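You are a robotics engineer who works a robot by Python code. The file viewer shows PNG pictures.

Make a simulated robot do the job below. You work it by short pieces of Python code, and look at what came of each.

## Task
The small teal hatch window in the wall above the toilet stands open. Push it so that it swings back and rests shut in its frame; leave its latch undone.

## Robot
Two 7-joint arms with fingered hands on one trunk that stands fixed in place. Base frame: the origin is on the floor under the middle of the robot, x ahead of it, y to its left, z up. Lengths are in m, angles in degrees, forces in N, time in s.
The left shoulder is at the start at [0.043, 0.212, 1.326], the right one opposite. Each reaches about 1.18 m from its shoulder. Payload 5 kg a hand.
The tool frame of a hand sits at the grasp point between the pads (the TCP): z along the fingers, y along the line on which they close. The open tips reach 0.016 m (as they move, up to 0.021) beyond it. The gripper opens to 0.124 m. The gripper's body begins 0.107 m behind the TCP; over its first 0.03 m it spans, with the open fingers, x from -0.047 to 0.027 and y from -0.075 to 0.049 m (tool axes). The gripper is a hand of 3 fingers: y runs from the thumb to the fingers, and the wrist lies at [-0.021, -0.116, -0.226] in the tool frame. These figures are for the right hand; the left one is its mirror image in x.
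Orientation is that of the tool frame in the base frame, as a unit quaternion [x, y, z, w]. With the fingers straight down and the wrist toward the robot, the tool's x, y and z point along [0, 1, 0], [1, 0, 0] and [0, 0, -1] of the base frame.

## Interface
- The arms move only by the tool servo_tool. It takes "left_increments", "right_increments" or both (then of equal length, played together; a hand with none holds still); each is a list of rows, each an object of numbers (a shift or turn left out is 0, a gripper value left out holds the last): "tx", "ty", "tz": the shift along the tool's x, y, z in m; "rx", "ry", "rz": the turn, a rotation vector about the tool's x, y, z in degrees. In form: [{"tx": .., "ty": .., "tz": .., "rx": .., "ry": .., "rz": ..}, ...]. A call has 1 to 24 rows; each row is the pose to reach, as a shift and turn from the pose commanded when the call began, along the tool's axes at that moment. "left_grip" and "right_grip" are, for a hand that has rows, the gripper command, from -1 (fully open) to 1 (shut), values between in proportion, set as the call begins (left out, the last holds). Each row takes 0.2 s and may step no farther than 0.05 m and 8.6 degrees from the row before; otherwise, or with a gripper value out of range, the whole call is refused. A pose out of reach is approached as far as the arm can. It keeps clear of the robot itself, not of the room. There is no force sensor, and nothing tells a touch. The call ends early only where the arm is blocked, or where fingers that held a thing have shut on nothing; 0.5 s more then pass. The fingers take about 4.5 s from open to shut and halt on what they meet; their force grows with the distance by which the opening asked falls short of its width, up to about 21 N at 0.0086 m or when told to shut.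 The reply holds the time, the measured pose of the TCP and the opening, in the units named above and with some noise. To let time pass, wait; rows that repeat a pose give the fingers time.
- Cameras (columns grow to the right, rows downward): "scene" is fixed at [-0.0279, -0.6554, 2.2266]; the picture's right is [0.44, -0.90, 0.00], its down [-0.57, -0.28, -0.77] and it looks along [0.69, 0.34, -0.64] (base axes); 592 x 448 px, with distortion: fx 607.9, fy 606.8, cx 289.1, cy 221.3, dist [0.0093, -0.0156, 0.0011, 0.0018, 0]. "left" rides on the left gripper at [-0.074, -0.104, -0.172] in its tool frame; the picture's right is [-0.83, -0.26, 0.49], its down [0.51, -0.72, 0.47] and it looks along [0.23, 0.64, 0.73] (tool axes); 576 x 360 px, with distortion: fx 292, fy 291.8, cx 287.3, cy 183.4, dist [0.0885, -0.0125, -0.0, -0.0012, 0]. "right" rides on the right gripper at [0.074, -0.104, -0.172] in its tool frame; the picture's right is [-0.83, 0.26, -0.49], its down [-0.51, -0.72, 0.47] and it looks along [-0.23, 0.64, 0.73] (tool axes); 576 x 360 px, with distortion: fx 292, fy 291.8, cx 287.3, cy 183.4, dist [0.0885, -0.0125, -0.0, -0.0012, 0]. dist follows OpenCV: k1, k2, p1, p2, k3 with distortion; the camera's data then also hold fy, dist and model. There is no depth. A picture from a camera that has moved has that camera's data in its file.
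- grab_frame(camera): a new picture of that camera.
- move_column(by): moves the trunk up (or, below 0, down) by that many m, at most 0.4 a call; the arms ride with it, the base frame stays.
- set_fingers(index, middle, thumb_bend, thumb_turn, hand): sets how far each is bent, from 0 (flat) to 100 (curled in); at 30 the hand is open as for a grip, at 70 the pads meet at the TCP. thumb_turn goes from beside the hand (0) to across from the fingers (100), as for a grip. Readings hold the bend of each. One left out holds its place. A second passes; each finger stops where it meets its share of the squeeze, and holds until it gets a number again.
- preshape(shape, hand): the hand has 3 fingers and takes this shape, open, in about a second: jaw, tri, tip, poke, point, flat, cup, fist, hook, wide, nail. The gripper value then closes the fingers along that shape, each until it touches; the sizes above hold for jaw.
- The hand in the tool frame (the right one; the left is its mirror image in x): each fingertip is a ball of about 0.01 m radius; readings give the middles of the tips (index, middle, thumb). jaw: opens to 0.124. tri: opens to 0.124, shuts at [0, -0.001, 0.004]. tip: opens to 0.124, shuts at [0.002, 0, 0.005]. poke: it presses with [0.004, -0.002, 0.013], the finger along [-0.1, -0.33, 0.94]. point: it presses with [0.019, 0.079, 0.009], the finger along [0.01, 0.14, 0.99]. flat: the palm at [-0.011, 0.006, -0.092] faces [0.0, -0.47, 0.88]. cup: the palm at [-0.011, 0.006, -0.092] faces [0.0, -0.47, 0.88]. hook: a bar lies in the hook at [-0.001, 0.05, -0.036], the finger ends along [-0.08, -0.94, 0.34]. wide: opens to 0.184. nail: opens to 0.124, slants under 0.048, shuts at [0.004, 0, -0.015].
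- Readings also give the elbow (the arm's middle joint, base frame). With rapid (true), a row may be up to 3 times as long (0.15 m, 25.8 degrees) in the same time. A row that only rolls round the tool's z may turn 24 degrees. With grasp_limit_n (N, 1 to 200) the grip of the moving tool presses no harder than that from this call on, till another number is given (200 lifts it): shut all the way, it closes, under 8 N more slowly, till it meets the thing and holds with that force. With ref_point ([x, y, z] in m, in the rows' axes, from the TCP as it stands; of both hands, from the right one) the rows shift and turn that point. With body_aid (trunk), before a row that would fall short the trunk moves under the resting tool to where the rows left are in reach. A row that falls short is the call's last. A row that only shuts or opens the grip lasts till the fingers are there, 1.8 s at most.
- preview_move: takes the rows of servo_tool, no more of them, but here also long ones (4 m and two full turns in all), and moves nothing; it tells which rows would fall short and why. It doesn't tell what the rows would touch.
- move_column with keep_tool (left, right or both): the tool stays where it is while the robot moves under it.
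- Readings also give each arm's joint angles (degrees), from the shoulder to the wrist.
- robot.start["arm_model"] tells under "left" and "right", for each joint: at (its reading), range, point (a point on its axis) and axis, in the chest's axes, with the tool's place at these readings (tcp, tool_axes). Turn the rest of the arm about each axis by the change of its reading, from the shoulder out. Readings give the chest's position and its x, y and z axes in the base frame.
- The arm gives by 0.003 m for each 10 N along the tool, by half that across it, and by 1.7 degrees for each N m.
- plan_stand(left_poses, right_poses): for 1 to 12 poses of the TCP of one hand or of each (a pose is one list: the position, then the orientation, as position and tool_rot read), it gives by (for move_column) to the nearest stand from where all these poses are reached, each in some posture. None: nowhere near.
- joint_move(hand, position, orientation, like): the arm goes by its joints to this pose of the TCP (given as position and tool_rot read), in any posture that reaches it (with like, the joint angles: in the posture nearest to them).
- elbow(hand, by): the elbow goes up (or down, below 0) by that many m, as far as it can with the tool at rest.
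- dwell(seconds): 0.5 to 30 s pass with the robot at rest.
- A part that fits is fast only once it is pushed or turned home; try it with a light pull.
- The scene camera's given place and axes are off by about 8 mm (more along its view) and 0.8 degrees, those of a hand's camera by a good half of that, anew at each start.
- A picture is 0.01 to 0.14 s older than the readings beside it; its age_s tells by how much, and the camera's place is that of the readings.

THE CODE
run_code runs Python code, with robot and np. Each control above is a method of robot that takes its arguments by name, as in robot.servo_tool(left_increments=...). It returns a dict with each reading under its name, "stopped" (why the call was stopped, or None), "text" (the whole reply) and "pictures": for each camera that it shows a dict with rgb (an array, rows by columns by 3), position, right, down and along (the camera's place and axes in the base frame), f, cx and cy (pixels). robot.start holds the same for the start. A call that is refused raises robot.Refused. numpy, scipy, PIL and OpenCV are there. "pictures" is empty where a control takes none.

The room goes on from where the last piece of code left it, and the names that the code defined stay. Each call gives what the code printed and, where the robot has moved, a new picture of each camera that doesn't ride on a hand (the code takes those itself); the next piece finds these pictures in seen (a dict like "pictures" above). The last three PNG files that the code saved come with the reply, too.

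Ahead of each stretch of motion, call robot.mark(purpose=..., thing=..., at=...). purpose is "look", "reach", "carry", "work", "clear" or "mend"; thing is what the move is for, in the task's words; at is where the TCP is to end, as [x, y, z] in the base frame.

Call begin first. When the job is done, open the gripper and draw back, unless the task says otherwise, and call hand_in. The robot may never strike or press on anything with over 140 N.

Request:
begin()

```text
The code runs in /workdir/runs/start0.
t: 0.0
left_position: [0.5078, -0.0322, 1.7852]
left_tool_rot: [0.707, 0.707, 0.0, 0.0]
left_opening: 0.1238
left_shape: jaw
left_bend: [30.0, 30.0, 30.0, 97.0]
left_fingertips: [[-0.0086, 0.0706, 0.0049], [0.0159, 0.071, 0.0053], [0.0003, -0.0726, 0.0016]]
left_joint angles: [161.4, 15.5, -73.3, 68.8, 98.3, -115.2, 57.6]
left_elbow: [0.3134, 0.3057, 1.7097]
right_position: [0.3359, -0.4987, 1.9005]
right_tool_rot: [0.706, 0.708, 0.0, 0.0]
right_opening: 0.1237
right_shape: jaw
right_bend: [30.0, 30.0, 30.0, 97.0]
right_fingertips: [[0.009, 0.0717, 0.0038], [-0.0163, 0.0724, 0.0047], [-0.0001, -0.0723, 0.0025]]
right_joint angles: [23.0, 143.6, 40.8, 46.0, 126.6, -115.2, -2.1]
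right_elbow: [0.0323, -0.4768, 1.7279]
trunk travel left (down, up): [-0.511, 0.052]
chest position: [0.0247, -0.001, 1.3326]
chest axes: [[0.9525, 0.0, -0.3046], [0.0, 1.0, 0.0], [0.3046, 0.0, 0.9525]]
at 0 s; pictures: scene
```

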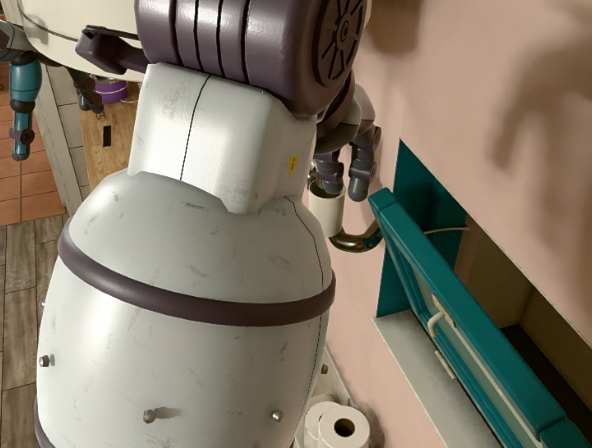

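```python
from PIL import Image
import json
print({k:v for k,v in robot.start.items() if k not in('pictures','text')})
P={}
for c in ['scene','left','right']:
    r=robot.grab_frame(camera=c)
    p=r['pictures'][c]; P[c]=p
    print(c,{k:v for k,v in p.items() if k!='rgb'})
    im=Image.fromarray(p['rgb']); im=im.resize((im.width*2,im.height*2),Image.LANCZOS); im.save(f'{c}0.png')
```

```text
{'stopped': None, 't': 0.0, 'left_position': [0.5078, -0.0322, 1.7852], 'left_tool_rot': [0.707, 0.707, 0.0, 0.0], 'left_opening': 0.1238, 'left_shape': 'jaw', 'left_bend': [30.0, 30.0, 30.0, 97.0], 'left_fingertips': [[-0.0086, 0.0706, 0.0049], [0.0159, 0.071, 0.0053], [0.0003, -0.0726, 0.0016]], 'left_joint angles': [161.4, 15.5, -73.3, 68.8, 98.3, -115.2, 57.6], 'left_elbow': [0.3134, 0.3057, 1.7097], 'right_position': [0.3359, -0.4987, 1.9005], 'right_tool_rot': [0.706, 0.708, 0.0, 0.0], 'right_opening': 0.1237, 'right_shape': 'jaw', 'right_bend': [30.0, 30.0, 30.0, 97.0], 'right_fingertips': [[0.009, 0.0717, 0.0038], [-0.0163, 0.0724, 0.0047], [-0.0001, -0.0723, 0.0025]], 'right_joint angles': [23.0, 143.6, 40.8, 46.0, 126.6, -115.2, -2.1], 'right_elbow': [0.0323, -0.4768, 1.7279], 'trunk travel left (down, up)': [-0.511, 0.052], 'chest position': [0.0247, -0.001, 1.3326], 'chest axes': [[0.9525, 0.0, -0.3046], [0.0, 1.0, 0.0], [0.3046, 0.0, 0.9525]], 'arm_model': {'left': {'at': [161.37, 15.51, -73.27, 68.84, 98.35, -115.17, 57.59], 'range': [[-66.0, 170.0], [-23.0, 147.0], [-147.0, 147.0], [2.0, 144.0], [-164.0, 164.0], [-115.0, 115.0], [-172.0, 172.0]], 'point': [[0.0199, 0.1279, 0.0], [0.0199, 0.2117, 0.0], [0.0641, 0.2501, 0.131], [0.1603, 0.3066, 0.4488], [0.1636, 0.2195, 0.5658], [0.1435, -0.0099, 0.7585], [0.1884, -0.0099, 0.7267]], 'axis': [[0.0, -1.0, 0.0], [-0.9476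, 0.0, 0.3194], [-0.3077, -0.2675, -0.9131], [0.9321, -0.2774, -0.2329], [0.067, 0.764, -0.6418], [-0.4875, -0.5361, -0.6891], [-0.8164, 0.0001, 0.5775]], 'slides': [False, False, False, False, False, False, False], 'tcp': [0.3224, -0.0313, 0.5789], 'tool_axes': [[0.0, 1.0, -0.0002], [0.9525, 0.0001, 0.3045], [0.3045, -0.0002, -0.9525]]}, 'right': {'at': [22.98, 143.57, 40.84, 46.05, 126.62, -115.17, -2.07], 'range': [[-66.0, 170.0], [-23.0, 147.0], [-147.0, 147.0], [2.0, 144.0], [-164.0, 164.0], [-115.0, 115.0], [-172.0, 172.0]], 'point': [[0.0199, -0.128, 0.0], [0.02, -0.2117, 0.0], [-0.0251, -0.297, 0.1063], [-0.1107, -0.4769, 0.3778], [-0.1078, -0.5101, 0.5197], [-0.0555, -0.5202, 0.8153], [-0.0105, -0.5202, 0.7835]], 'axis': [[0.0, -1.0, 0.0], [-0.9207, 0.0, -0.3904], [-0.3141, -0.5939, 0.7407], [-0.7774, 0.6087, 0.1583], [0.1743, -0.0334, 0.9841], [-0.0212, -0.9993, -0.0302], [0.8169, 0.0001, -0.5768]], 'slides': [False, False, False, False, False, False, False], 'tcp': [0.1236, -0.4988, 0.6359], 'tool_axes': [[0.0004, 1.0, 0.0006], [0.9523, -0.0006, 0.3053], [0.3053, 0.0005, -0.9523]]}}}
scene {'position': array([-0.0279, -0.6554,  2.2266]), 'right': array([ 0.4365, -0.8997,  0.    ]), 'down': array([-0.5732, -0.278 , -0.7708]), 'along': array([ 0.6935,  0.3364, -0.6371]), 'f': 607.9, 'cx': 289.1, 'cy': 221.3, 'fy': 606.8, 'dist': array([ 0.0093, -0.0156,  0.0011,  0.0018,  0.    ]), 'model': 'radial', 'age_s': 0.095}
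left {'position': array([ 0.4028, -0.1063,  1.9578]), 'right': array([-0.2616, -0.8301, -0.4924]), 'down': array([-0.7221,  0.5069, -0.4708]), 'along': array([ 0.6404,  0.2324, -0.732 ]), 'f': 292.0, 'cx': 287.3, 'cy': 183.4, 'fy': 291.8, 'dist': array([ 0.0885, -0.0125, -0.    , -0.0012,  0.    ]), 'model': 'radial', 'age_s': 0.031}
right {'position': array([ 0.2302, -0.4267,  2.0714]), 'right': array([ 0.2604, -0.8305,  0.4925]), 'down': array([-0.7208, -0.5066, -0.4731]), 'along': array([ 0.6424, -0.2318, -0.7305]), 'f': 292.0, 'cx': 287.3, 'cy': 183.4, 'fy': 291.8, 'dist': array([ 0.0885, -0.0125, -0.    , -0.0012,  0.    ]), 'model': 'radial', 'age_s': 0.047}
at 0 s; pictures: scene0.png, left0.png, right0.png
```

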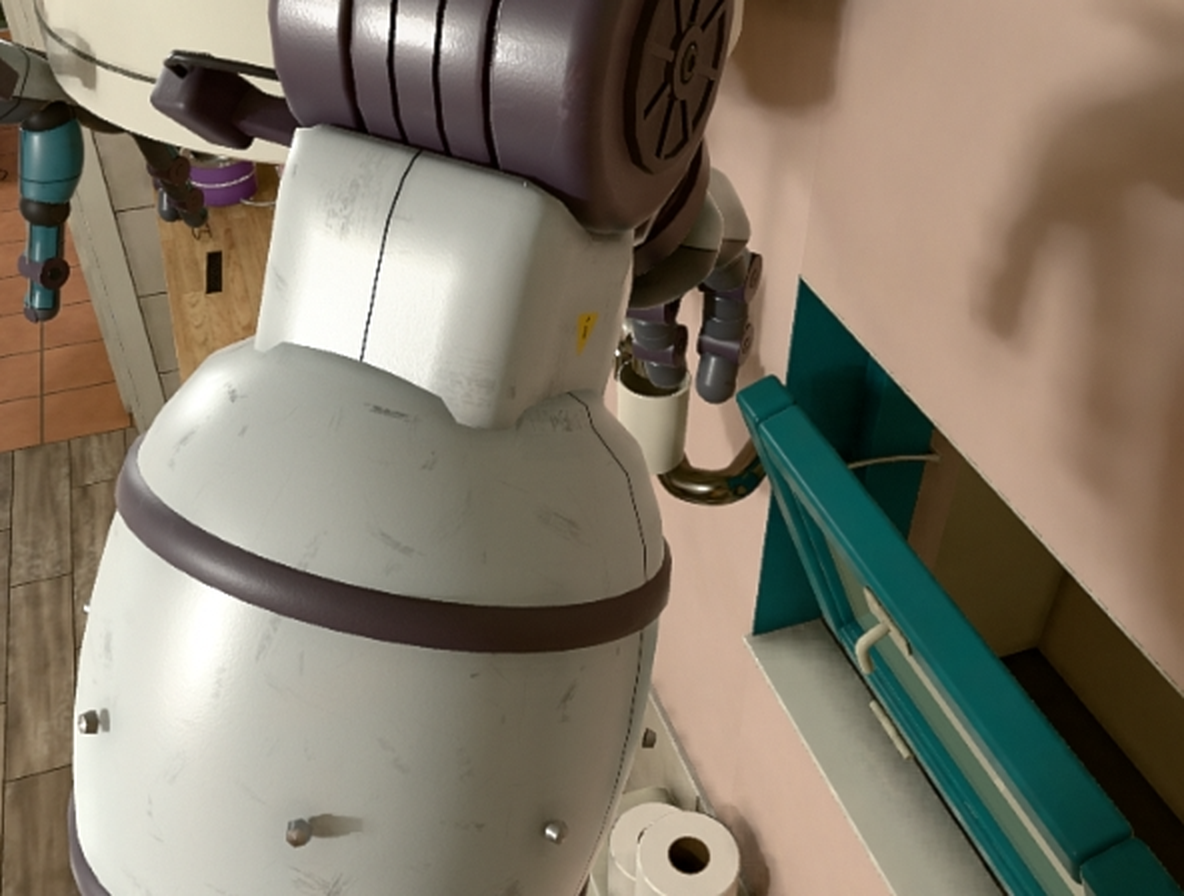

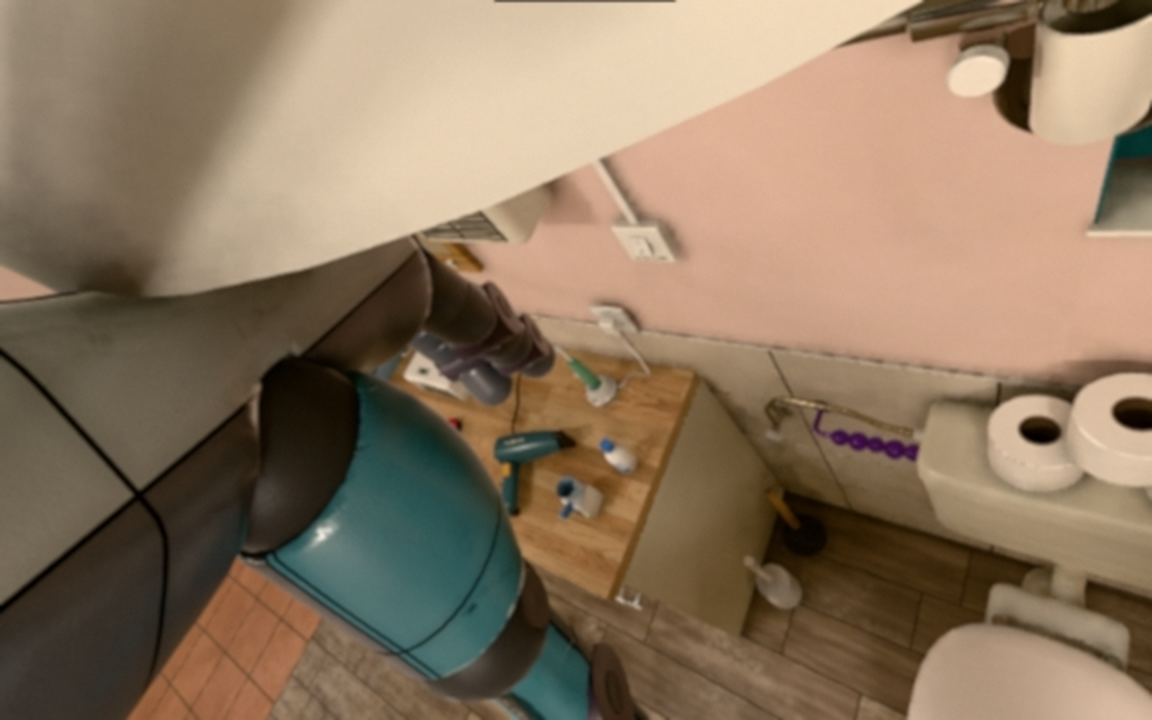

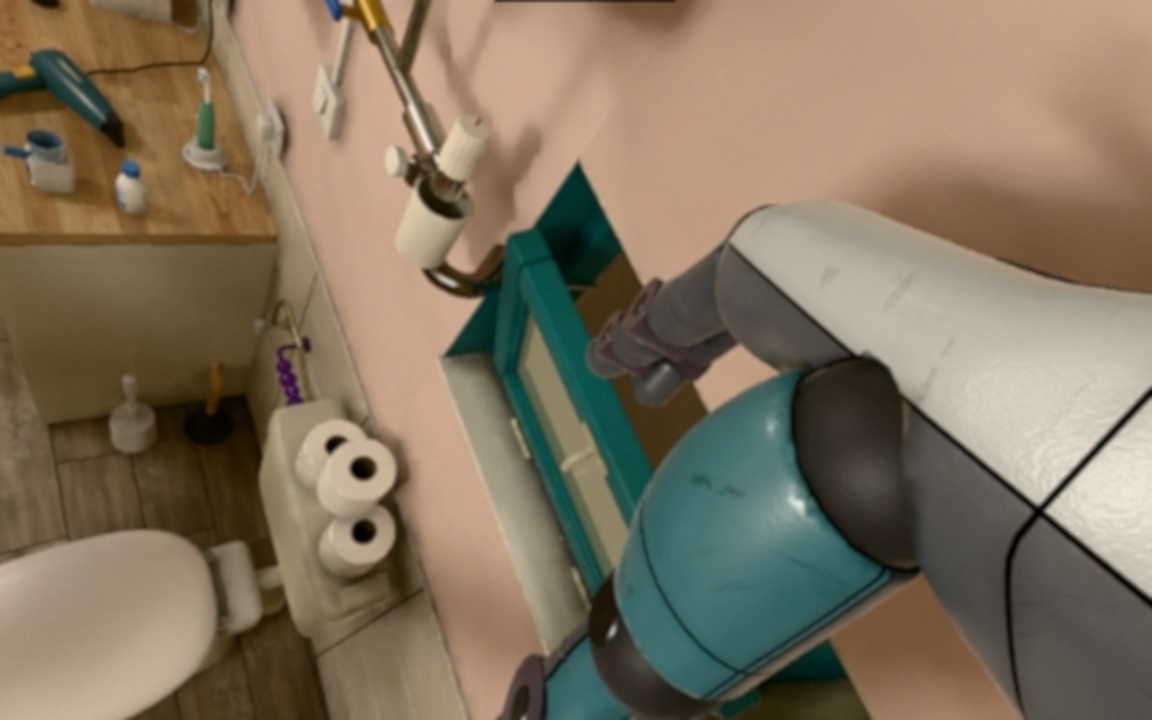

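```python
import cv2
from scipy.spatial.transform import Rotation as R
np.set_printoptions(precision=4,suppress=True)
def ray(p,uv):
    K=np.array([[p['f'],0,p['cx']],[0,p['fy'],p['cy']],[0,0,1]])
    n=cv2.undistortPoints(np.array([[uv]],float),K,np.array(p['dist']))[0,0]
    d=n[0]*p['right']+n[1]*p['down']+p['along']; return np.array(p['position']),d/np.linalg.norm(d)
def proj(p,X):
    X=np.atleast_2d(X)-p['position']; Y=np.c_[X@p['right'],X@p['down'],X@p['along']]
    K=np.array([[p['f'],0,p['cx']],[0,p['fy'],p['cy']],[0,0,1]])
    return cv2.projectPoints(Y,np.zeros(3),np.zeros(3),K,np.array(p['dist']))[0][:,0]
def tri(obs):
    A=np.zeros((3,3));b=np.zeros(3);rs=[ray(p,uv) for p,uv in obs]
    for o,d in rs:
        M=np.eye(3)-np.outer(d,d);A+=M;b+=M@o
    X=np.linalg.solve(A,b)
    return X,[round(float(np.linalg.norm(np.cross(X-o,d))),4) for o,d in rs]
h=lambda u,v:((u-.5)/2,(v-.5)/2)
S,L,Rr=P['scene'],P['left'],P['right']
print('top far',tri([(S,h(802,277)),(Rr,h(579,161))]))
print('bot far',tri([(S,h(747,637)),(Rr,h(441,358))]), tri([(S,h(747,637)),(Rr,h(441,358)),(L,h(1088,234))]))
print('sash top far front',tri([(S,h(738,396)),(Rr,h(508,238))]))
print('sash top far back',tri([(S,h(775,375)),(Rr,h(540,229))]))
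print('latch',tri([(S,h(863,645)),(Rr,h(567,464))]))
print('roll',tri([(S,h(688,855)),(Rr,h(363,467)),(L,h(1135,412))]))
def crop(p,box,s,name):
    im=Image.fromarray(p['rgb']).crop(box); im=im.resize((im.width*s,im.height*s),Image.BICUBIC); im.save(name)
crop(S,(342,120,592,448),4,'a.png'); crop(Rr,(190,50,450,360),4,'b.png')
```

```text
top far (array([ 0.7589, -0.4623,  1.7378]), [0.0019, 0.0019])
bot far (array([ 0.7606, -0.4566,  1.3236]), [0.0014, 0.0014]) (array([ 0.7606, -0.456 ,  1.3212]), [0.0005, 0.003, 0.0032])
sash top far front (array([ 0.6928, -0.4418,  1.6613]), [0.0007, 0.0007])
sash top far back (array([ 0.7098, -0.4643,  1.6787]), [0.0019, 0.0019])
latch (array([ 0.5128, -0.5921,  1.6323]), [0.0026, 0.0026])
roll (array([ 0.6545, -0.4492,  1.091 ]), [0.002, 0.0029, 0.0014])
at 0 s; pictures: a.png, b.png
```

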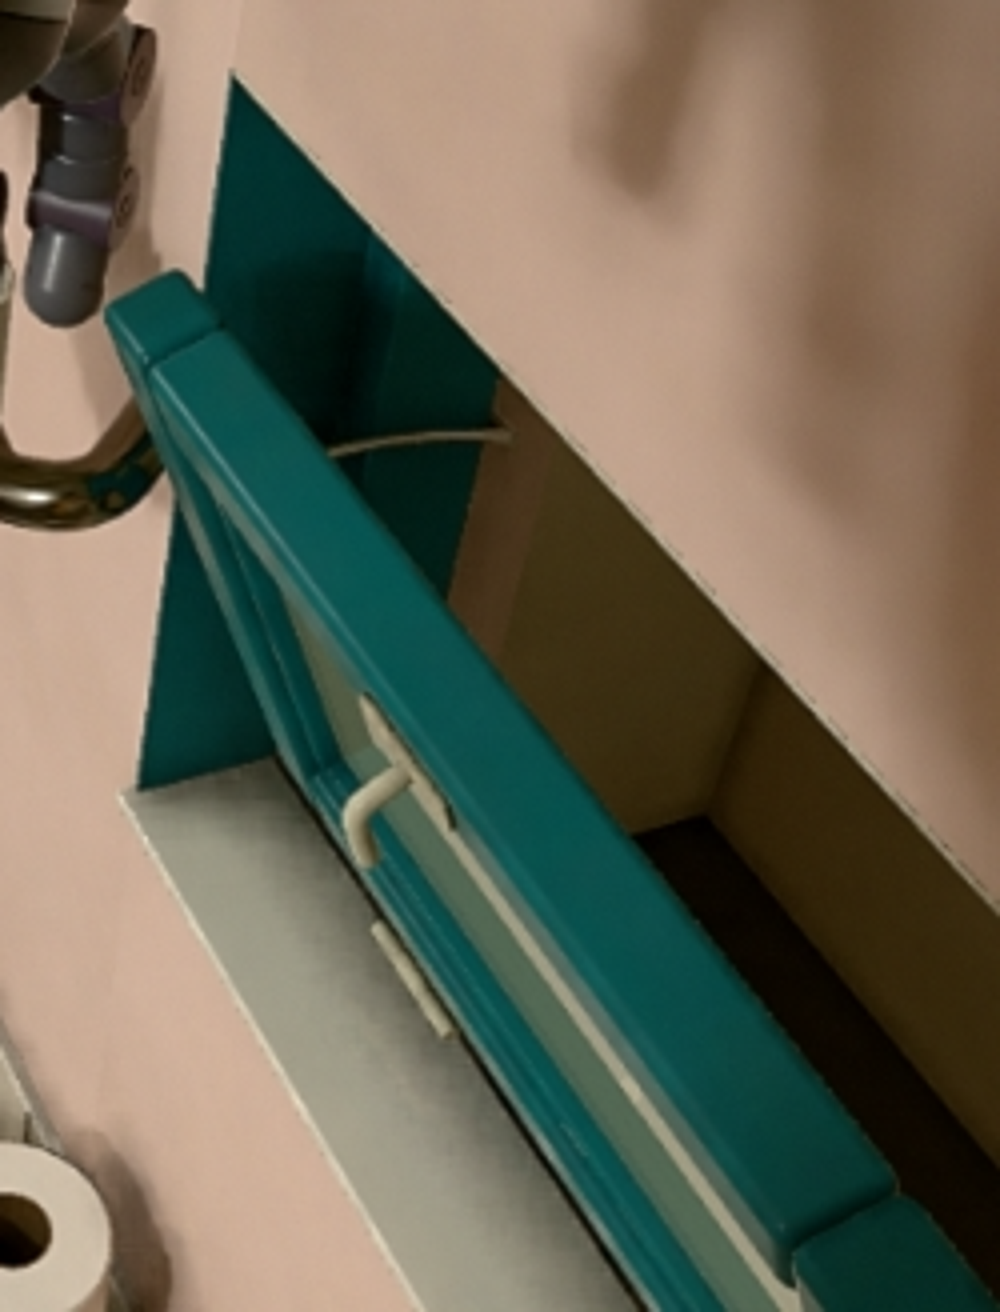

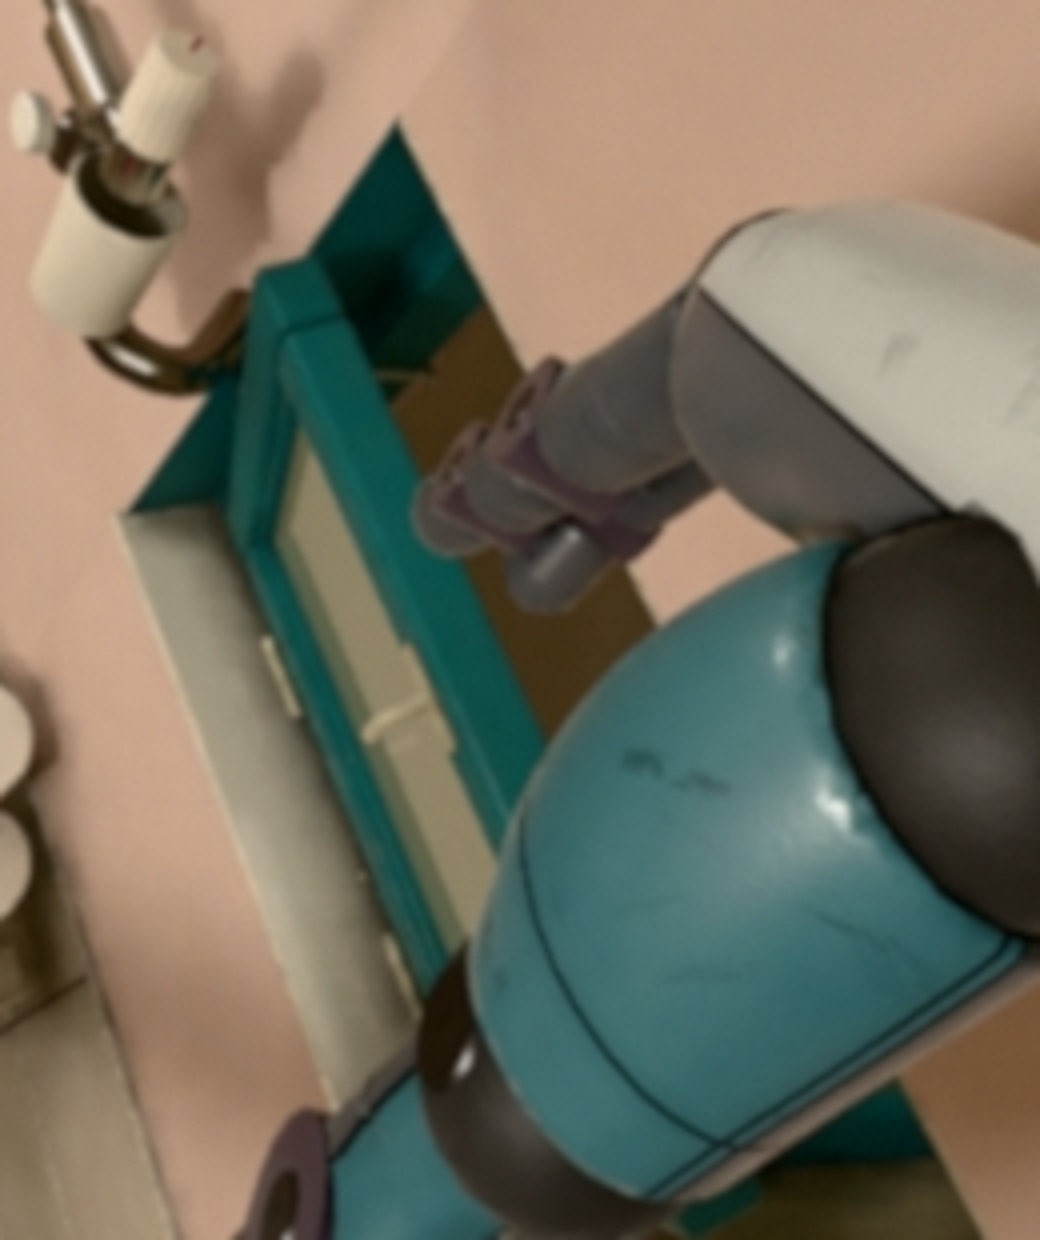

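```python
def onz(p,uv,z):
    o,d=ray(p,uv); return o+d*(z-o[2])/d[2]
def onpl(p,uv,X0,n):
    o,d=ray(p,uv); return o+d*((X0-o)@n)/(d@n)
a=lambda u,v:(342+(u+.5)/4-.5,120+(v+.5)/4-.5)
b=lambda u,v:(190+(u+.5)/4-.5,50+(v+.5)/4-.5)
def line(p,f,pts,z,name):
    X=np.array([onz(p,f(*q),z) for q in pts]); d=X[-1]-X[0]
    print(name,X.round(3).tolist(),np.degrees(np.arctan2(d[1],d[0])).round(1),np.linalg.norm(d).round(3))
line(S,a,[(233,70),(1000,912)],1.738,'top S')
line(Rr,b,[(397,120),(660,625)],1.738,'top R')
line(Rr,b,[(397,120),(985,1240)],1.738,'top R')
line(S,a,[(121,795),(415,1305)],1.322,'sill S')
line(Rr,b,[(119,517),(325,1105)],1.322,'sill R')
line(S,a,[(138,789),(272,757)],1.322,'side S')
line(Rr,b,[(131,513),(218,503)],1.322,'side R')
line(S,a,[(272,757),(640,1305)],1.322,'back S')
line(S,a,[(106,313),(152,370),(790,1250)],1.661,'sash S')
line(S,a,[(180,269),(222,328),(895,1190)],1.679,'sash back S')
line(Rr,b,[(257,275),(282,335),(495,850)],1.661,'sash R')
print('hinge a',tri([(S,a(378,928)),(Rr,b(266,638))]))
print('hinge b',tri([(S,a(447,1035)),(Rr,b(296,715))]))
print('joint front',tri([(S,a(152,368)),(Rr,b(281,334))]))
print('joint back',tri([(S,a(222,328)),(Rr,b(343,317))]))
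print('plate a',tri([(S,a(366,694)),(Rr,b(407,643))]))
print('plate b',tri([(S,a(452,826)),(Rr,b(453,752))]))
print('latch root',tri([(S,a(405,775)),(Rr,b(422,706))]))
print('latch bend',tri([(S,a(355,812)),(Rr,b(368,730))]))
print('valve top',tri([(Rr,h(398,160)),(L,h(977,72))]))
print('cup',tri([(Rr,h(445,200)),(S,h(655,378)),(L,h(1098,10))]))
```

```text
top S [[0.758, -0.461, 1.738], [0.457, -0.758, 1.738]] -135.3 0.422
top R [[0.763, -0.461, 1.738], [0.56, -0.662, 1.738]] -135.3 0.286
top R [[0.763, -0.461, 1.738], [0.384, -0.832, 1.738]] -135.6 0.53
sill S [[0.759, -0.453, 1.322], [0.555, -0.652, 1.322]] -135.8 0.284
sill R [[0.761, -0.455, 1.322], [0.446, -0.753, 1.322]] -136.6 0.434
side S [[0.766, -0.46, 1.322], [0.815, -0.512, 1.322]] -47.1 0.072
side R [[0.77, -0.461, 1.322], [0.822, -0.517, 1.322]] -47.2 0.076
back S [[0.815, -0.512, 1.322], [0.595, -0.733, 1.322]] -135.0 0.312
sash S [[0.691, -0.441, 1.661], [0.666, -0.468, 1.661], [0.394, -0.736, 1.661]] -135.3 0.419
sash back S [[0.707, -0.463, 1.679], [0.678, -0.489, 1.679], [0.41, -0.754, 1.679]] -135.6 0.416
sash R [[0.695, -0.442, 1.661], [0.668, -0.467, 1.661], [0.468, -0.649, 1.661]] -137.5 0.307
hinge a (array([ 0.7107, -0.5904,  1.3512]), [0.0008, 0.0008])
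hinge b (array([ 0.663 , -0.6323,  1.3561]), [0.0004, 0.0004])
joint front (array([ 0.6722, -0.4667,  1.6569]), [0.0001, 0.0001])
joint back (array([ 0.6854, -0.4882,  1.6756]), [0.0016, 0.0016])
plate a (array([ 0.5445, -0.5841,  1.6551]), [0.0001, 0.0001])
plate b (array([ 0.5069, -0.6226,  1.6506]), [0.0009, 0.0009])
latch root (array([ 0.5237, -0.6037,  1.6469]), [0.0002, 0.0002])
latch bend (array([ 0.5127, -0.5907,  1.63  ]), [0.0035, 0.0035])
valve top (array([ 0.7087, -0.3136,  1.6509]), [0.0024, 0.0024])
cup (array([ 0.6981, -0.3704,  1.651 ]), [0.002, 0.0002, 0.0021])
at 0 s; pictures: none, as the robot has not moved
```

```python
O=np.array([0.760,-0.459,0]); ang=np.radians(-135.5)
U=np.array([np.cos(ang),np.sin(ang),0]); Z=np.array([0,0,1.]); N=np.cross(Z,U)
W=lambda u,n,z:O+u*U+n*N+z*Z
toW=lambda X:np.array([(X-O)@U,(X-O)@N,X[2]])
print(U,N)
for q in [(365,238),(345,440),(410,282),(365,470),(498,378),(450,600),(272,757)]:
    print(q,toW(onpl(S,a(*q),O,U)))
for q in [(895,1085),(928,1157),(780,1160),(745,1180),(760,1203),(700,1232),(680,1215)]:
    print(q,toW(onz(Rr,b(*q),1.738)),toW(onz(Rr,b(*q),1.679)))
Rt=R.from_matrix(np.c_[np.cross(Z,N),Z,N])
tipl=np.array([0.019,0.079,0.009])
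from scipy.spatial.transform import Slerp
def rows_from(p0,R0,poses):
    out=[]
    for p,Rq in poses:
        t=R0.inv().apply(p-p0); r=(R0.inv()*Rq).as_rotvec(degrees=True)
        out.append(dict(tx=float(t[0]),ty=float(t[1]),tz=float(t[2]),rx=float(r[0]),ry=float(r[1]),rz=float(r[2])))
    return out
p0=np.array(robot.start['right_position']);R0=R.from_quat(robot.start['right_tool_rot'])
p1=W(0.38,-0.13,1.615)-Rt.apply(tipl)
sl=Slerp([0,1],R.concatenate([R0,Rt]))
n=20; ss=[(lambda t:3*t*t-2*t**3)((i+1)/n) for i in range(n)]
poses=[(p0+(p1-p0)*s,sl(s)) for s in ss]
rows=rows_from(p0,R0,poses)
print(p1,Rt.as_quat(),np.degrees((R0.inv()*Rt).magnitude()))
pe=W(0.38,0.09,1.68)-Rt.apply(tipl)
r=robot.preview_move(right_increments=rows+rows_from(p0,R0,[(pe,Rt)]));print(r)
```

```text
[-0.7133 -0.7009  0.    ] [ 0.7009 -0.7133  0.    ]
(365, 238) [0.     0.0737 1.6408]
(345, 440) [-0.      0.0827  1.5289]
(410, 282) [-0.      0.0999  1.612 ]
(365, 470) [0.     0.0962 1.5075]
(498, 378) [-0.      0.1563  1.5453]
(450, 600) [0.     0.1591 1.4069]
(272, 757) [-0.      0.0753  1.3246]
(895, 1085) [ 0.4757 -0.0004  1.738 ] [0.4971 0.0693 1.679 ]
(928, 1157) [ 0.4996 -0.0031  1.738 ] [0.5252 0.0661 1.679 ]
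(780, 1160) [ 0.4712 -0.0712  1.738 ] [ 0.4918 -0.014   1.679 ]
(745, 1180) [ 0.4693 -0.0896  1.738 ] [ 0.4895 -0.0357  1.679 ]
(760, 1203) [ 0.477 -0.088  1.738] [ 0.4986 -0.0338  1.679 ]
(700, 1232) [ 0.4725 -0.1165  1.738 ] [ 0.4932 -0.0673  1.679 ]
(680, 1215) [ 0.4655 -0.1211  1.738 ] [ 0.485  -0.0727  1.679 ]
[ 0.378  -0.6395  1.536 ] [0.6545 0.2677 0.2677 0.6545] 98.6591262688341
{'stopped': None, 'text': 'right hand would fall short: row 16, 17, 18, 19, 20 (row 16: joint 4 at its end (1 is at the shoulder); short by 0.01 m and 3.0 degrees; another posture of the arm reaches the last pose; with body_aid the robot looks for a place from which the rows are in reach)\nright fingertips at the last pose, as now bent (base frame): [[0.54, -0.794, 1.672], [0.523, -0.812, 1.673], [0.533, -0.798, 1.529]]', 'right hand would fall short': 'row 16, 17, 18, 19, 20 (row 16: joint 4 at its end (1 is at the shoulder); short by 0.01 m and 3.0 degrees; another posture of the arm reaches the last pose; with body_aid the robot looks for a place from which the rows are in reach)', 'right fingertips at the last pose, as now bent (base frame)': [[0.54, -0.794, 1.672], [0.523, -0.812, 1.673], [0.533, -0.798, 1.529]], 'pictures': {}}
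at 0 s; pictures: scene
```

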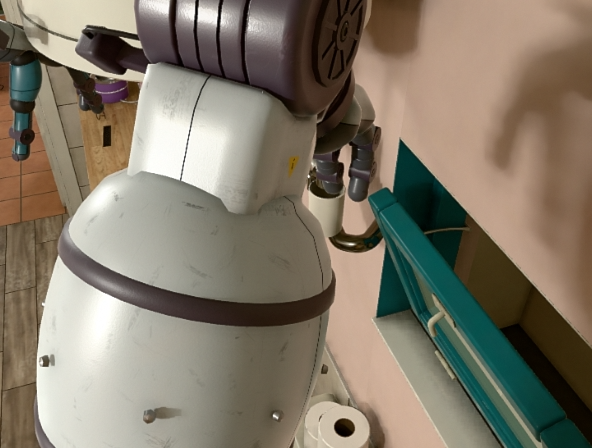

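```python
AM=robot.start['arm_model']['right']
Cp=np.array(robot.start['chest position']);Ca=np.array(robot.start['chest axes']).T
def fk(q):
    Rm=np.eye(3);t=np.zeros(3);pts=[]
    for i in range(7):
        pt=np.array(AM['point'][i]);ax=np.array(AM['axis'][i]);ax=ax/np.linalg.norm(ax)
        pts.append(Cp+Ca@(Rm@pt+t))
        Ri=R.from_rotvec(ax*np.radians(q[i]-AM['at'][i])).as_matrix()
        t=Rm@(pt-Ri@pt)+t;Rm=Rm@Ri
    return Cp+Ca@(Rm@np.array(AM['tcp'])+t),Ca@Rm@np.array(AM['tool_axes']).T,np.array(pts)
x=fk(AM['at']);print(x[0],x[1]);print(np.array([toW(k) for k in x[2]]))
def ori(pitch,yaw=0,roll=0):
    return R.from_rotvec(Z*np.radians(yaw))*Rt*R.from_euler('x',pitch,degrees=True)*R.from_euler('z',roll,degrees=True)
def path(p0,R0,p1,R1,n):
    sl=Slerp([0,1],R.concatenate([R0,R1]))
    ss=[(lambda t:3*t*t-2*t**3)((i+1)/n) for i in range(n)]
    return [(p0+(p1-p0)*s,sl(s)) for s in ss]
for pitch,yaw,roll in [(10,0,0),(15,0,0),(20,0,0),(25,0,0),(30,0,0),(15,-15,0),(15,15,0),(10,0,45),(10,0,-45),(10,0,-90),(10,0,90)]:
    R1=ori(pitch,yaw,roll)
    p1=W(0.38,-0.12,1.62)-R1.apply(tipl);pe=W(0.38,0.09,1.68)-R1.apply(tipl)
    wr=p1+R1.apply([-0.021,-0.116,-0.226])
    r=robot.preview_move(right_increments=rows_from(p0,R0,path(p0,R0,p1,R1,20)+[(pe,R1)]))
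    print(pitch,yaw,roll,R1.apply([0,0,1]),'turn',round(np.degrees((R0.inv()*R1).magnitude())),'wrist',toW(wr),np.linalg.norm(wr-x[2][1]).round(3),r['text'].split('\n')[0])
```

```text
[ 0.3361 -0.4998  1.9006] [[ 0.0006  1.0001  0.0007]
 [ 1.     -0.0006  0.0005]
 [ 0.0004  0.0007 -1.0001]]
[[ 0.2796 -0.7375  1.3265]
 [ 0.3382 -0.6777  1.3265]
 [ 0.4056 -0.6243  1.4415]
 [ 0.5308 -0.4951  1.7262]
 [ 0.5213 -0.4392  1.8605]
 [ 0.4286 -0.334   2.1261]
 [ 0.405  -0.3107  2.0821]]
10 0 0 [ 0.6903 -0.7024 -0.1736] turn 90 wrist [ 0.42   -0.3853  1.4688] 0.335 right hand would fall short: row 17, 18, 19, 20 (row 17: joint 4 at its end (1 is at the shoulder); short by 0.008 m and 2.0 degrees; another posture of the arm reaches the last pose; with body_aid the robot looks for a place from which the rows are in reach)
15 0 0 [ 0.677  -0.6889 -0.2588] turn 86 wrist [ 0.42   -0.3975  1.4925] 0.336 right hand would fall short: row 18, 19, 20 (row 18: joint 4 at its end (1 is at the shoulder); short by 0.014 m and 3.0 degrees; another posture of the arm reaches the last pose; with body_aid the robot looks for a place from which the rows are in reach)
20 0 0 [ 0.6586 -0.6702 -0.342 ] turn 82 wrist [ 0.42   -0.4075  1.5171] 0.341 right hand would fall short: row 18, 19, 20 (row 18: joint 4 at its end (1 is at the shoulder); short by 0.005 m and 1.0 degrees; another posture of the arm reaches the last pose; with body_aid the robot looks for a place from which the rows are in reach)
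25 0 0 [ 0.6352 -0.6464 -0.4226] turn 78 wrist [ 0.42   -0.4154  1.5426] 0.35 right hand would fall short: row 20 (row 20: joint 4 at its end (1 is at the shoulder); short by 0.004 m and 1.0 degrees; another posture of the arm reaches the last pose; with body_aid the robot looks for a place from which the rows are in reach)
30 0 0 [ 0.607  -0.6177 -0.5   ] turn 74 wrist [ 0.42   -0.421   1.5686] 0.362 every row is in reach
15 -15 0 [ 0.4756 -0.8407 -0.2588] turn 94 wrist [ 0.3468 -0.3984  1.4925] 0.325 right hand would fall short: row 17, 18, 19, 20 (row 17: joint 4 at its end (1 is at the shoulder); short by 0.017 m and 4.0 degrees; another posture of the arm reaches the last pose; with body_aid the robot looks for a place from which the rows are in reach)
15 15 0 [ 0.8323 -0.4902 -0.2588] turn 80 wrist [ 0.4904 -0.3777  1.4925] 0.375 every row is in reach
10 0 45 [ 0.6903 -0.7024 -0.1736] turn 115 wrist [ 0.2704 -0.3803  1.4972] 0.35 right hand would fall short: row 17, 18, 19, 20 (row 17: joint 4 at its end (1 is at the shoulder); short by 0.007 m and 2.0 degrees; another posture of the arm reaches the last pose; with body_aid the robot looks for a place from which the rows are in reach)
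10 0 -45 [ 0.6903 -0.7024 -0.1736] turn 80 wrist [ 0.5462 -0.3705  1.5529] 0.435 every row is in reach
10 0 -90 [ 0.6903 -0.7024 -0.1736] turn 90 wrist [ 0.575  -0.3445  1.7002] 0.554 every row is in reach
10 0 90 [ 0.6903 -0.7024 -0.1736] turn 146 wrist [ 0.185  -0.3584  1.6214] 0.461 right hand would fall short: row 18, 19, 20, 21 (row 18: joint 6, 7 at its end (1 is at the shoulder); short by 0.009 m and 4.0 degrees; another posture of the arm reaches the last pose; with body_aid the robot looks for a place from which the rows are in reach)
at 0 s; pictures: scene
```

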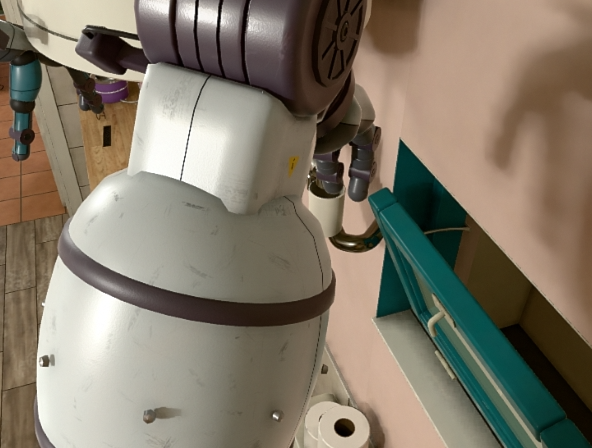

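```python
from scipy.optimize import least_squares
lo,hi=np.array(AM['range']).T
def ik(p,Rq,q0,w=1e-4,elb=None):
    def f(q):
        x,M,pts=fk(q)
        e=[x-p,0.3*R.from_matrix(M@Rq.as_matrix().T).as_rotvec(),w*(q-q0)]
        if elb is not None:e.append(0.02*(pts[3]-elb))
        return np.concatenate(e)
    s=least_squares(f,np.clip(q0,lo+.01,hi-.01),bounds=(lo,hi));return s.x,np.linalg.norm(s.fun[:6])
R1=ori(5,0,-30)
p1=W(0.36,-0.125,1.62)-R1.apply(tipl);pe=W(0.36,0.09,1.68)-R1.apply(tipl)
print(robot.preview_move(right_increments=rows_from(p0,R0,path(p0,R0,p1,R1,20)+[(pe,R1)]))['text'])
q=np.array(AM['at'])
for i,(p,Rq) in enumerate(path(p0,R0,p1,R1,20)+[(pe,R1)]):
    q,e=ik(p,Rq,q,w=3e-5)
    if i%2==1 or i==20:print(i,q.round(0),round(e,4),toW(fk(q)[2][3]))
    if i==19:qa=q.copy()
for eu in [0.7,0.6,0.5]:
    qb,e=ik(p1,R1,qa,w=1e-6,elb=W(eu,-0.4,1.1));print('\n',qb.round(0),e)
    for s in np.linspace(0,1,9):
        x,M,pts=fk(np.array(AM['at'])*(1-s)+qb*s);print(s,toW(x+M@tipl),toW(pts[3]),toW(pts[5]))
```

```text
every row is in reach
right fingertips at the last pose, as now bent (base frame): [[0.553, -0.781, 1.678], [0.539, -0.798, 1.691], [0.487, -0.828, 1.559]]
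1 [  25.  141.   41.   51.  125. -112.   -1.] 0.0 [ 0.5515 -0.4951  1.7155]
3 [  31.  136.   40.   63.  121. -106.    2.] 0.0 [ 0.5978 -0.4922  1.6848]
5 [ 38. 129.  38.  78. 112. -98.   5.] 0.0 [ 0.6498 -0.4812  1.6339]
7 [ 47. 119.  36.  94. 100. -92.   9.] 0.0 [ 0.6925 -0.4554  1.5615]
9 [ 56. 106.  33. 109.  84. -91.  10.] 0.0 [ 0.7069 -0.4036  1.4648]
11 [ 61.  87.  36. 122.  65. -96.   4.] 0.0 [ 0.6578 -0.3203  1.3448]
13 [ 58.  69.  46. 132.  51. -96.  -8.] 0.0 [ 0.5789 -0.2736  1.2319]
15 [ 53.  56.  54. 137.  44. -89. -20.] 0.0 [ 0.515  -0.273   1.1392]
17 [ 50.  47.  58. 140.  42. -81. -29.] 0.0 [ 0.471  -0.2892  1.0783]
19 [ 49.  44.  60. 140.  43. -77. -32.] 0.0 [ 0.455  -0.2983  1.0571]
20 [ 58.  50.  43. 110.  40. -56. -41.] 0.0 [ 0.4596 -0.2606  1.123 ]

 [ -0.  55.  82. 140.  39. -54.  -3.] 1.66745606836822e-05
0.0 [ 0.2613 -0.2261  1.8917] [ 0.5308 -0.4951  1.7262] [ 0.4286 -0.334   2.1261]
0.125 [ 0.2535 -0.1307  1.8167] [ 0.5653 -0.4312  1.6698] [ 0.4166 -0.2527  2.0471]
0.25 [ 0.2445 -0.0594  1.7479] [ 0.5959 -0.3798  1.6004] [ 0.4112 -0.2034  1.9624]
0.375 [ 0.2381 -0.0109  1.6925] [ 0.6225 -0.3436  1.5207] [ 0.4145 -0.1822  1.8771]
0.5 [0.2393 0.0152 1.6543] [ 0.6445 -0.3245  1.4341] [ 0.4265 -0.185   1.7938]
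0.625 [0.2531 0.0185 1.6328] [ 0.6617 -0.3238  1.3443] [ 0.4451 -0.208   1.7131]
0.75 [ 0.2812 -0.0027  1.624 ] [ 0.6733 -0.3419  1.2553] [ 0.4658 -0.2484  1.6355]
0.875 [ 0.3201 -0.0503  1.6217] [ 0.679  -0.378   1.1708] [ 0.4835 -0.3038  1.5615]
1.0 [ 0.36  -0.125  1.62 ] [ 0.6779 -0.4307  1.0945] [ 0.4923 -0.3716  1.4925]

 [ 16.  53.  73. 140.  42. -60. -12.] 1.0374707557520279e-05
0.0 [ 0.2613 -0.2261  1.8917] [ 0.5308 -0.4951  1.7262] [ 0.4286 -0.334   2.1261]
0.125 [ 0.2713 -0.1395  1.8208] [ 0.5749 -0.438   1.6681] [ 0.4357 -0.2619  2.0501]
0.25 [ 0.2743 -0.0739  1.755 ] [ 0.611  -0.3904  1.5971] [ 0.4422 -0.2179  1.9687]
0.375 [ 0.2733 -0.0287  1.701 ] [ 0.638  -0.3545  1.5158] [ 0.4503 -0.1992  1.8859]
0.5 [ 0.2732 -0.0041  1.6625] [ 0.6552 -0.3319  1.4272] [ 0.4611 -0.2023  1.8038]
0.625 [ 0.2795 -0.0003  1.6395] [ 0.6619 -0.3237  1.3346] [ 0.4735 -0.2238  1.723 ]
0.75 [ 0.2964 -0.0186  1.6287] [ 0.658  -0.3304  1.2415] [ 0.4854 -0.2607  1.6436]
0.875 [ 0.3247 -0.0599  1.6241] [ 0.6436 -0.3517  1.1516] [ 0.493  -0.3107  1.5663]
1.0 [ 0.36  -0.125  1.62 ] [ 0.6191 -0.3869  1.0682] [ 0.4923 -0.3716  1.4925]

 [ 34.  49.  65. 140.  43. -69. -23.] 1.953331583274347e-06
0.0 [ 0.2613 -0.2261  1.8917] [ 0.5308 -0.4951  1.7262] [ 0.4286 -0.334   2.1261]
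0.125 [ 0.2932 -0.1484  1.8234] [ 0.5864 -0.4443  1.6643] [ 0.4592 -0.2706  2.0516]
0.25 [ 0.3109 -0.0886  1.7581] [ 0.6286 -0.3999  1.5886] [ 0.4809 -0.2315  1.9709]
0.375 [ 0.3169 -0.0466  1.7032] [ 0.6553 -0.3635  1.5024] [ 0.4958 -0.2149  1.8882]
0.5 [ 0.3159 -0.0227  1.6628] [ 0.665  -0.3364  1.4096] [ 0.5056 -0.218   1.8057]
0.625 [ 0.3143 -0.0178  1.6382] [ 0.6573 -0.3197  1.3141] [ 0.5111 -0.2379  1.7243]
0.75 [ 0.3188 -0.0329  1.6268] [ 0.6324 -0.3139  1.2202] [ 0.5117 -0.2717  1.6445]
0.875 [ 0.3338 -0.0685  1.6231] [ 0.5914 -0.3197  1.1319] [ 0.5062 -0.3168  1.5667]
1.0 [ 0.36  -0.125  1.62 ] [ 0.5364 -0.337   1.053 ] [ 0.4923 -0.3716  1.4925]
at 0 s; pictures: scene
```

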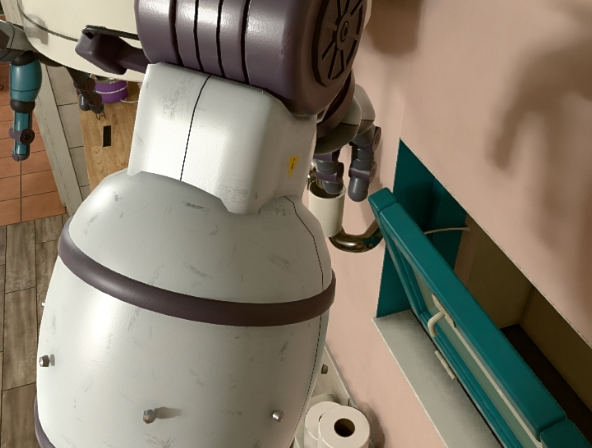

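```python
poses=path(p0,R0,p1,R1,20)
print(np.array([toW(p+Rq.apply(tipl)) for p,Rq in poses])[::2])
assert max(toW(p+Rq.apply(tipl))[1] for p,Rq in poses)<-0.11
robot.mark(purpose='reach',thing='teal hatch window',at=[float(v) for v in p1])
r=robot.preshape(shape='point',hand='right');print(r['text'])
pc=np.array(r['right_position']);Rc=R.from_quat(r['right_tool_rot'])
r=robot.servo_tool(right_increments=rows_from(pc,Rc,poses));print(r['text'])
def snap(tag):
    out={}
    for c in ['scene','right']:
        p=robot.grab_frame(camera=c)['pictures'][c];out[c]=p
        im=Image.fromarray(p['rgb']); im.resize((im.width*2,im.height*2),Image.LANCZOS).save(f'{c}{tag}.png')
    return out
def tipw(r):
    return toW(np.array(r['right_position'])+R.from_quat(r['right_tool_rot']).apply(r['right_fingertips'][0]))
print(tipw(r));P1=snap(1)
```

```text
[[ 0.2612 -0.2262  1.8896]
 [ 0.2662 -0.2179  1.8756]
 [ 0.2753 -0.204   1.8508]
 [ 0.2875 -0.1873  1.8184]
 [ 0.3018 -0.1706  1.7811]
 [ 0.3168 -0.1557  1.7415]
 [ 0.3314 -0.1436  1.7022]
 [ 0.3442 -0.1346  1.6666]
 [ 0.3539 -0.1286  1.6384]
 [ 0.3593 -0.1254  1.6222]]
t: 1.6
left_position: [0.5076, -0.0321, 1.7852]
left_tool_rot: [0.707, 0.707, 0.0, 0.0]
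left_opening: 0.1238
left_shape: jaw
left_bend: [30.0, 30.0, 30.0, 97.0]
left_fingertips: [[-0.0086, 0.0706, 0.0049], [0.0159, 0.071, 0.0053], [0.0003, -0.0726, 0.0016]]
left_joint angles: [161.4, 15.5, -73.3, 68.8, 98.4, -115.2, 57.6]
left_elbow: [0.3134, 0.3057, 1.7097]
right_position: [0.3356, -0.4986, 1.9006]
right_tool_rot: [0.706, 0.708, 0.0, 0.0]
right_opening: 0.0001
right_shape: point
right_bend: [27.0, 98.0, 99.0, 62.0]
right_fingertips: [[0.0193, 0.0787, -0.0004], [-0.014, -0.0092, -0.0671], [0.0234, 0.0399, -0.0338]]
right_joint angles: [23.0, 143.6, 40.8, 46.1, 126.6, -115.2, -2.1]
right_elbow: [0.0323, -0.4768, 1.7279]
trunk travel left (down, up): [-0.511, 0.052]
chest position: [0.0246, -0.001, 1.3326]
chest axes: [[0.9525, 0.0, -0.3045], [0.0, 1.0, 0.0], [0.3045, 0.0, 0.9525]]
t: 6.2
left_position: [0.5076, -0.0321, 1.7852]
left_tool_rot: [0.707, 0.707, 0.0, 0.0]
left_opening: 0.1238
left_shape: jaw
left_bend: [30.0, 30.0, 30.0, 97.0]
left_fingertips: [[-0.0086, 0.0706, 0.0049], [0.0159, 0.071, 0.0053], [0.0003, -0.0726, 0.0016]]
left_joint angles: [161.5, 15.4, -73.2, 68.7, 98.3, -115.3, 57.5]
left_elbow: [0.3145, 0.3049, 1.7098]
right_position: [0.3641, -0.6504, 1.5622]
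right_tool_rot: [0.589, 0.443, 0.083, 0.67]
right_opening: 0.1193
right_shape: point
right_bend: [29.0, 100.0, 100.0, 87.0]
right_fingertips: [[0.0195, 0.0771, 0.0008], [-0.0133, -0.0087, -0.0705], [0.0233, 0.0365, -0.0321]]
right_joint angles: [50.3, 43.2, 59.0, 140.4, 42.0, -78.3, -33.0]
right_elbow: [0.234, -0.564, 1.0595]
right joints allow a turn about the tool's z of: [20.0, -120.0]
trunk travel left (down, up): [-0.511, 0.052]
chest position: [0.025, 0.0001, 1.3325]
chest axes: [[0.9518, 0.0, -0.3066], [0.0, 1.0, 0.0], [0.3066, 0.0, 0.9518]]
[ 0.3613 -0.1347  1.619 ]
at 6 s; pictures: scene, scene1.png, right1.png
```

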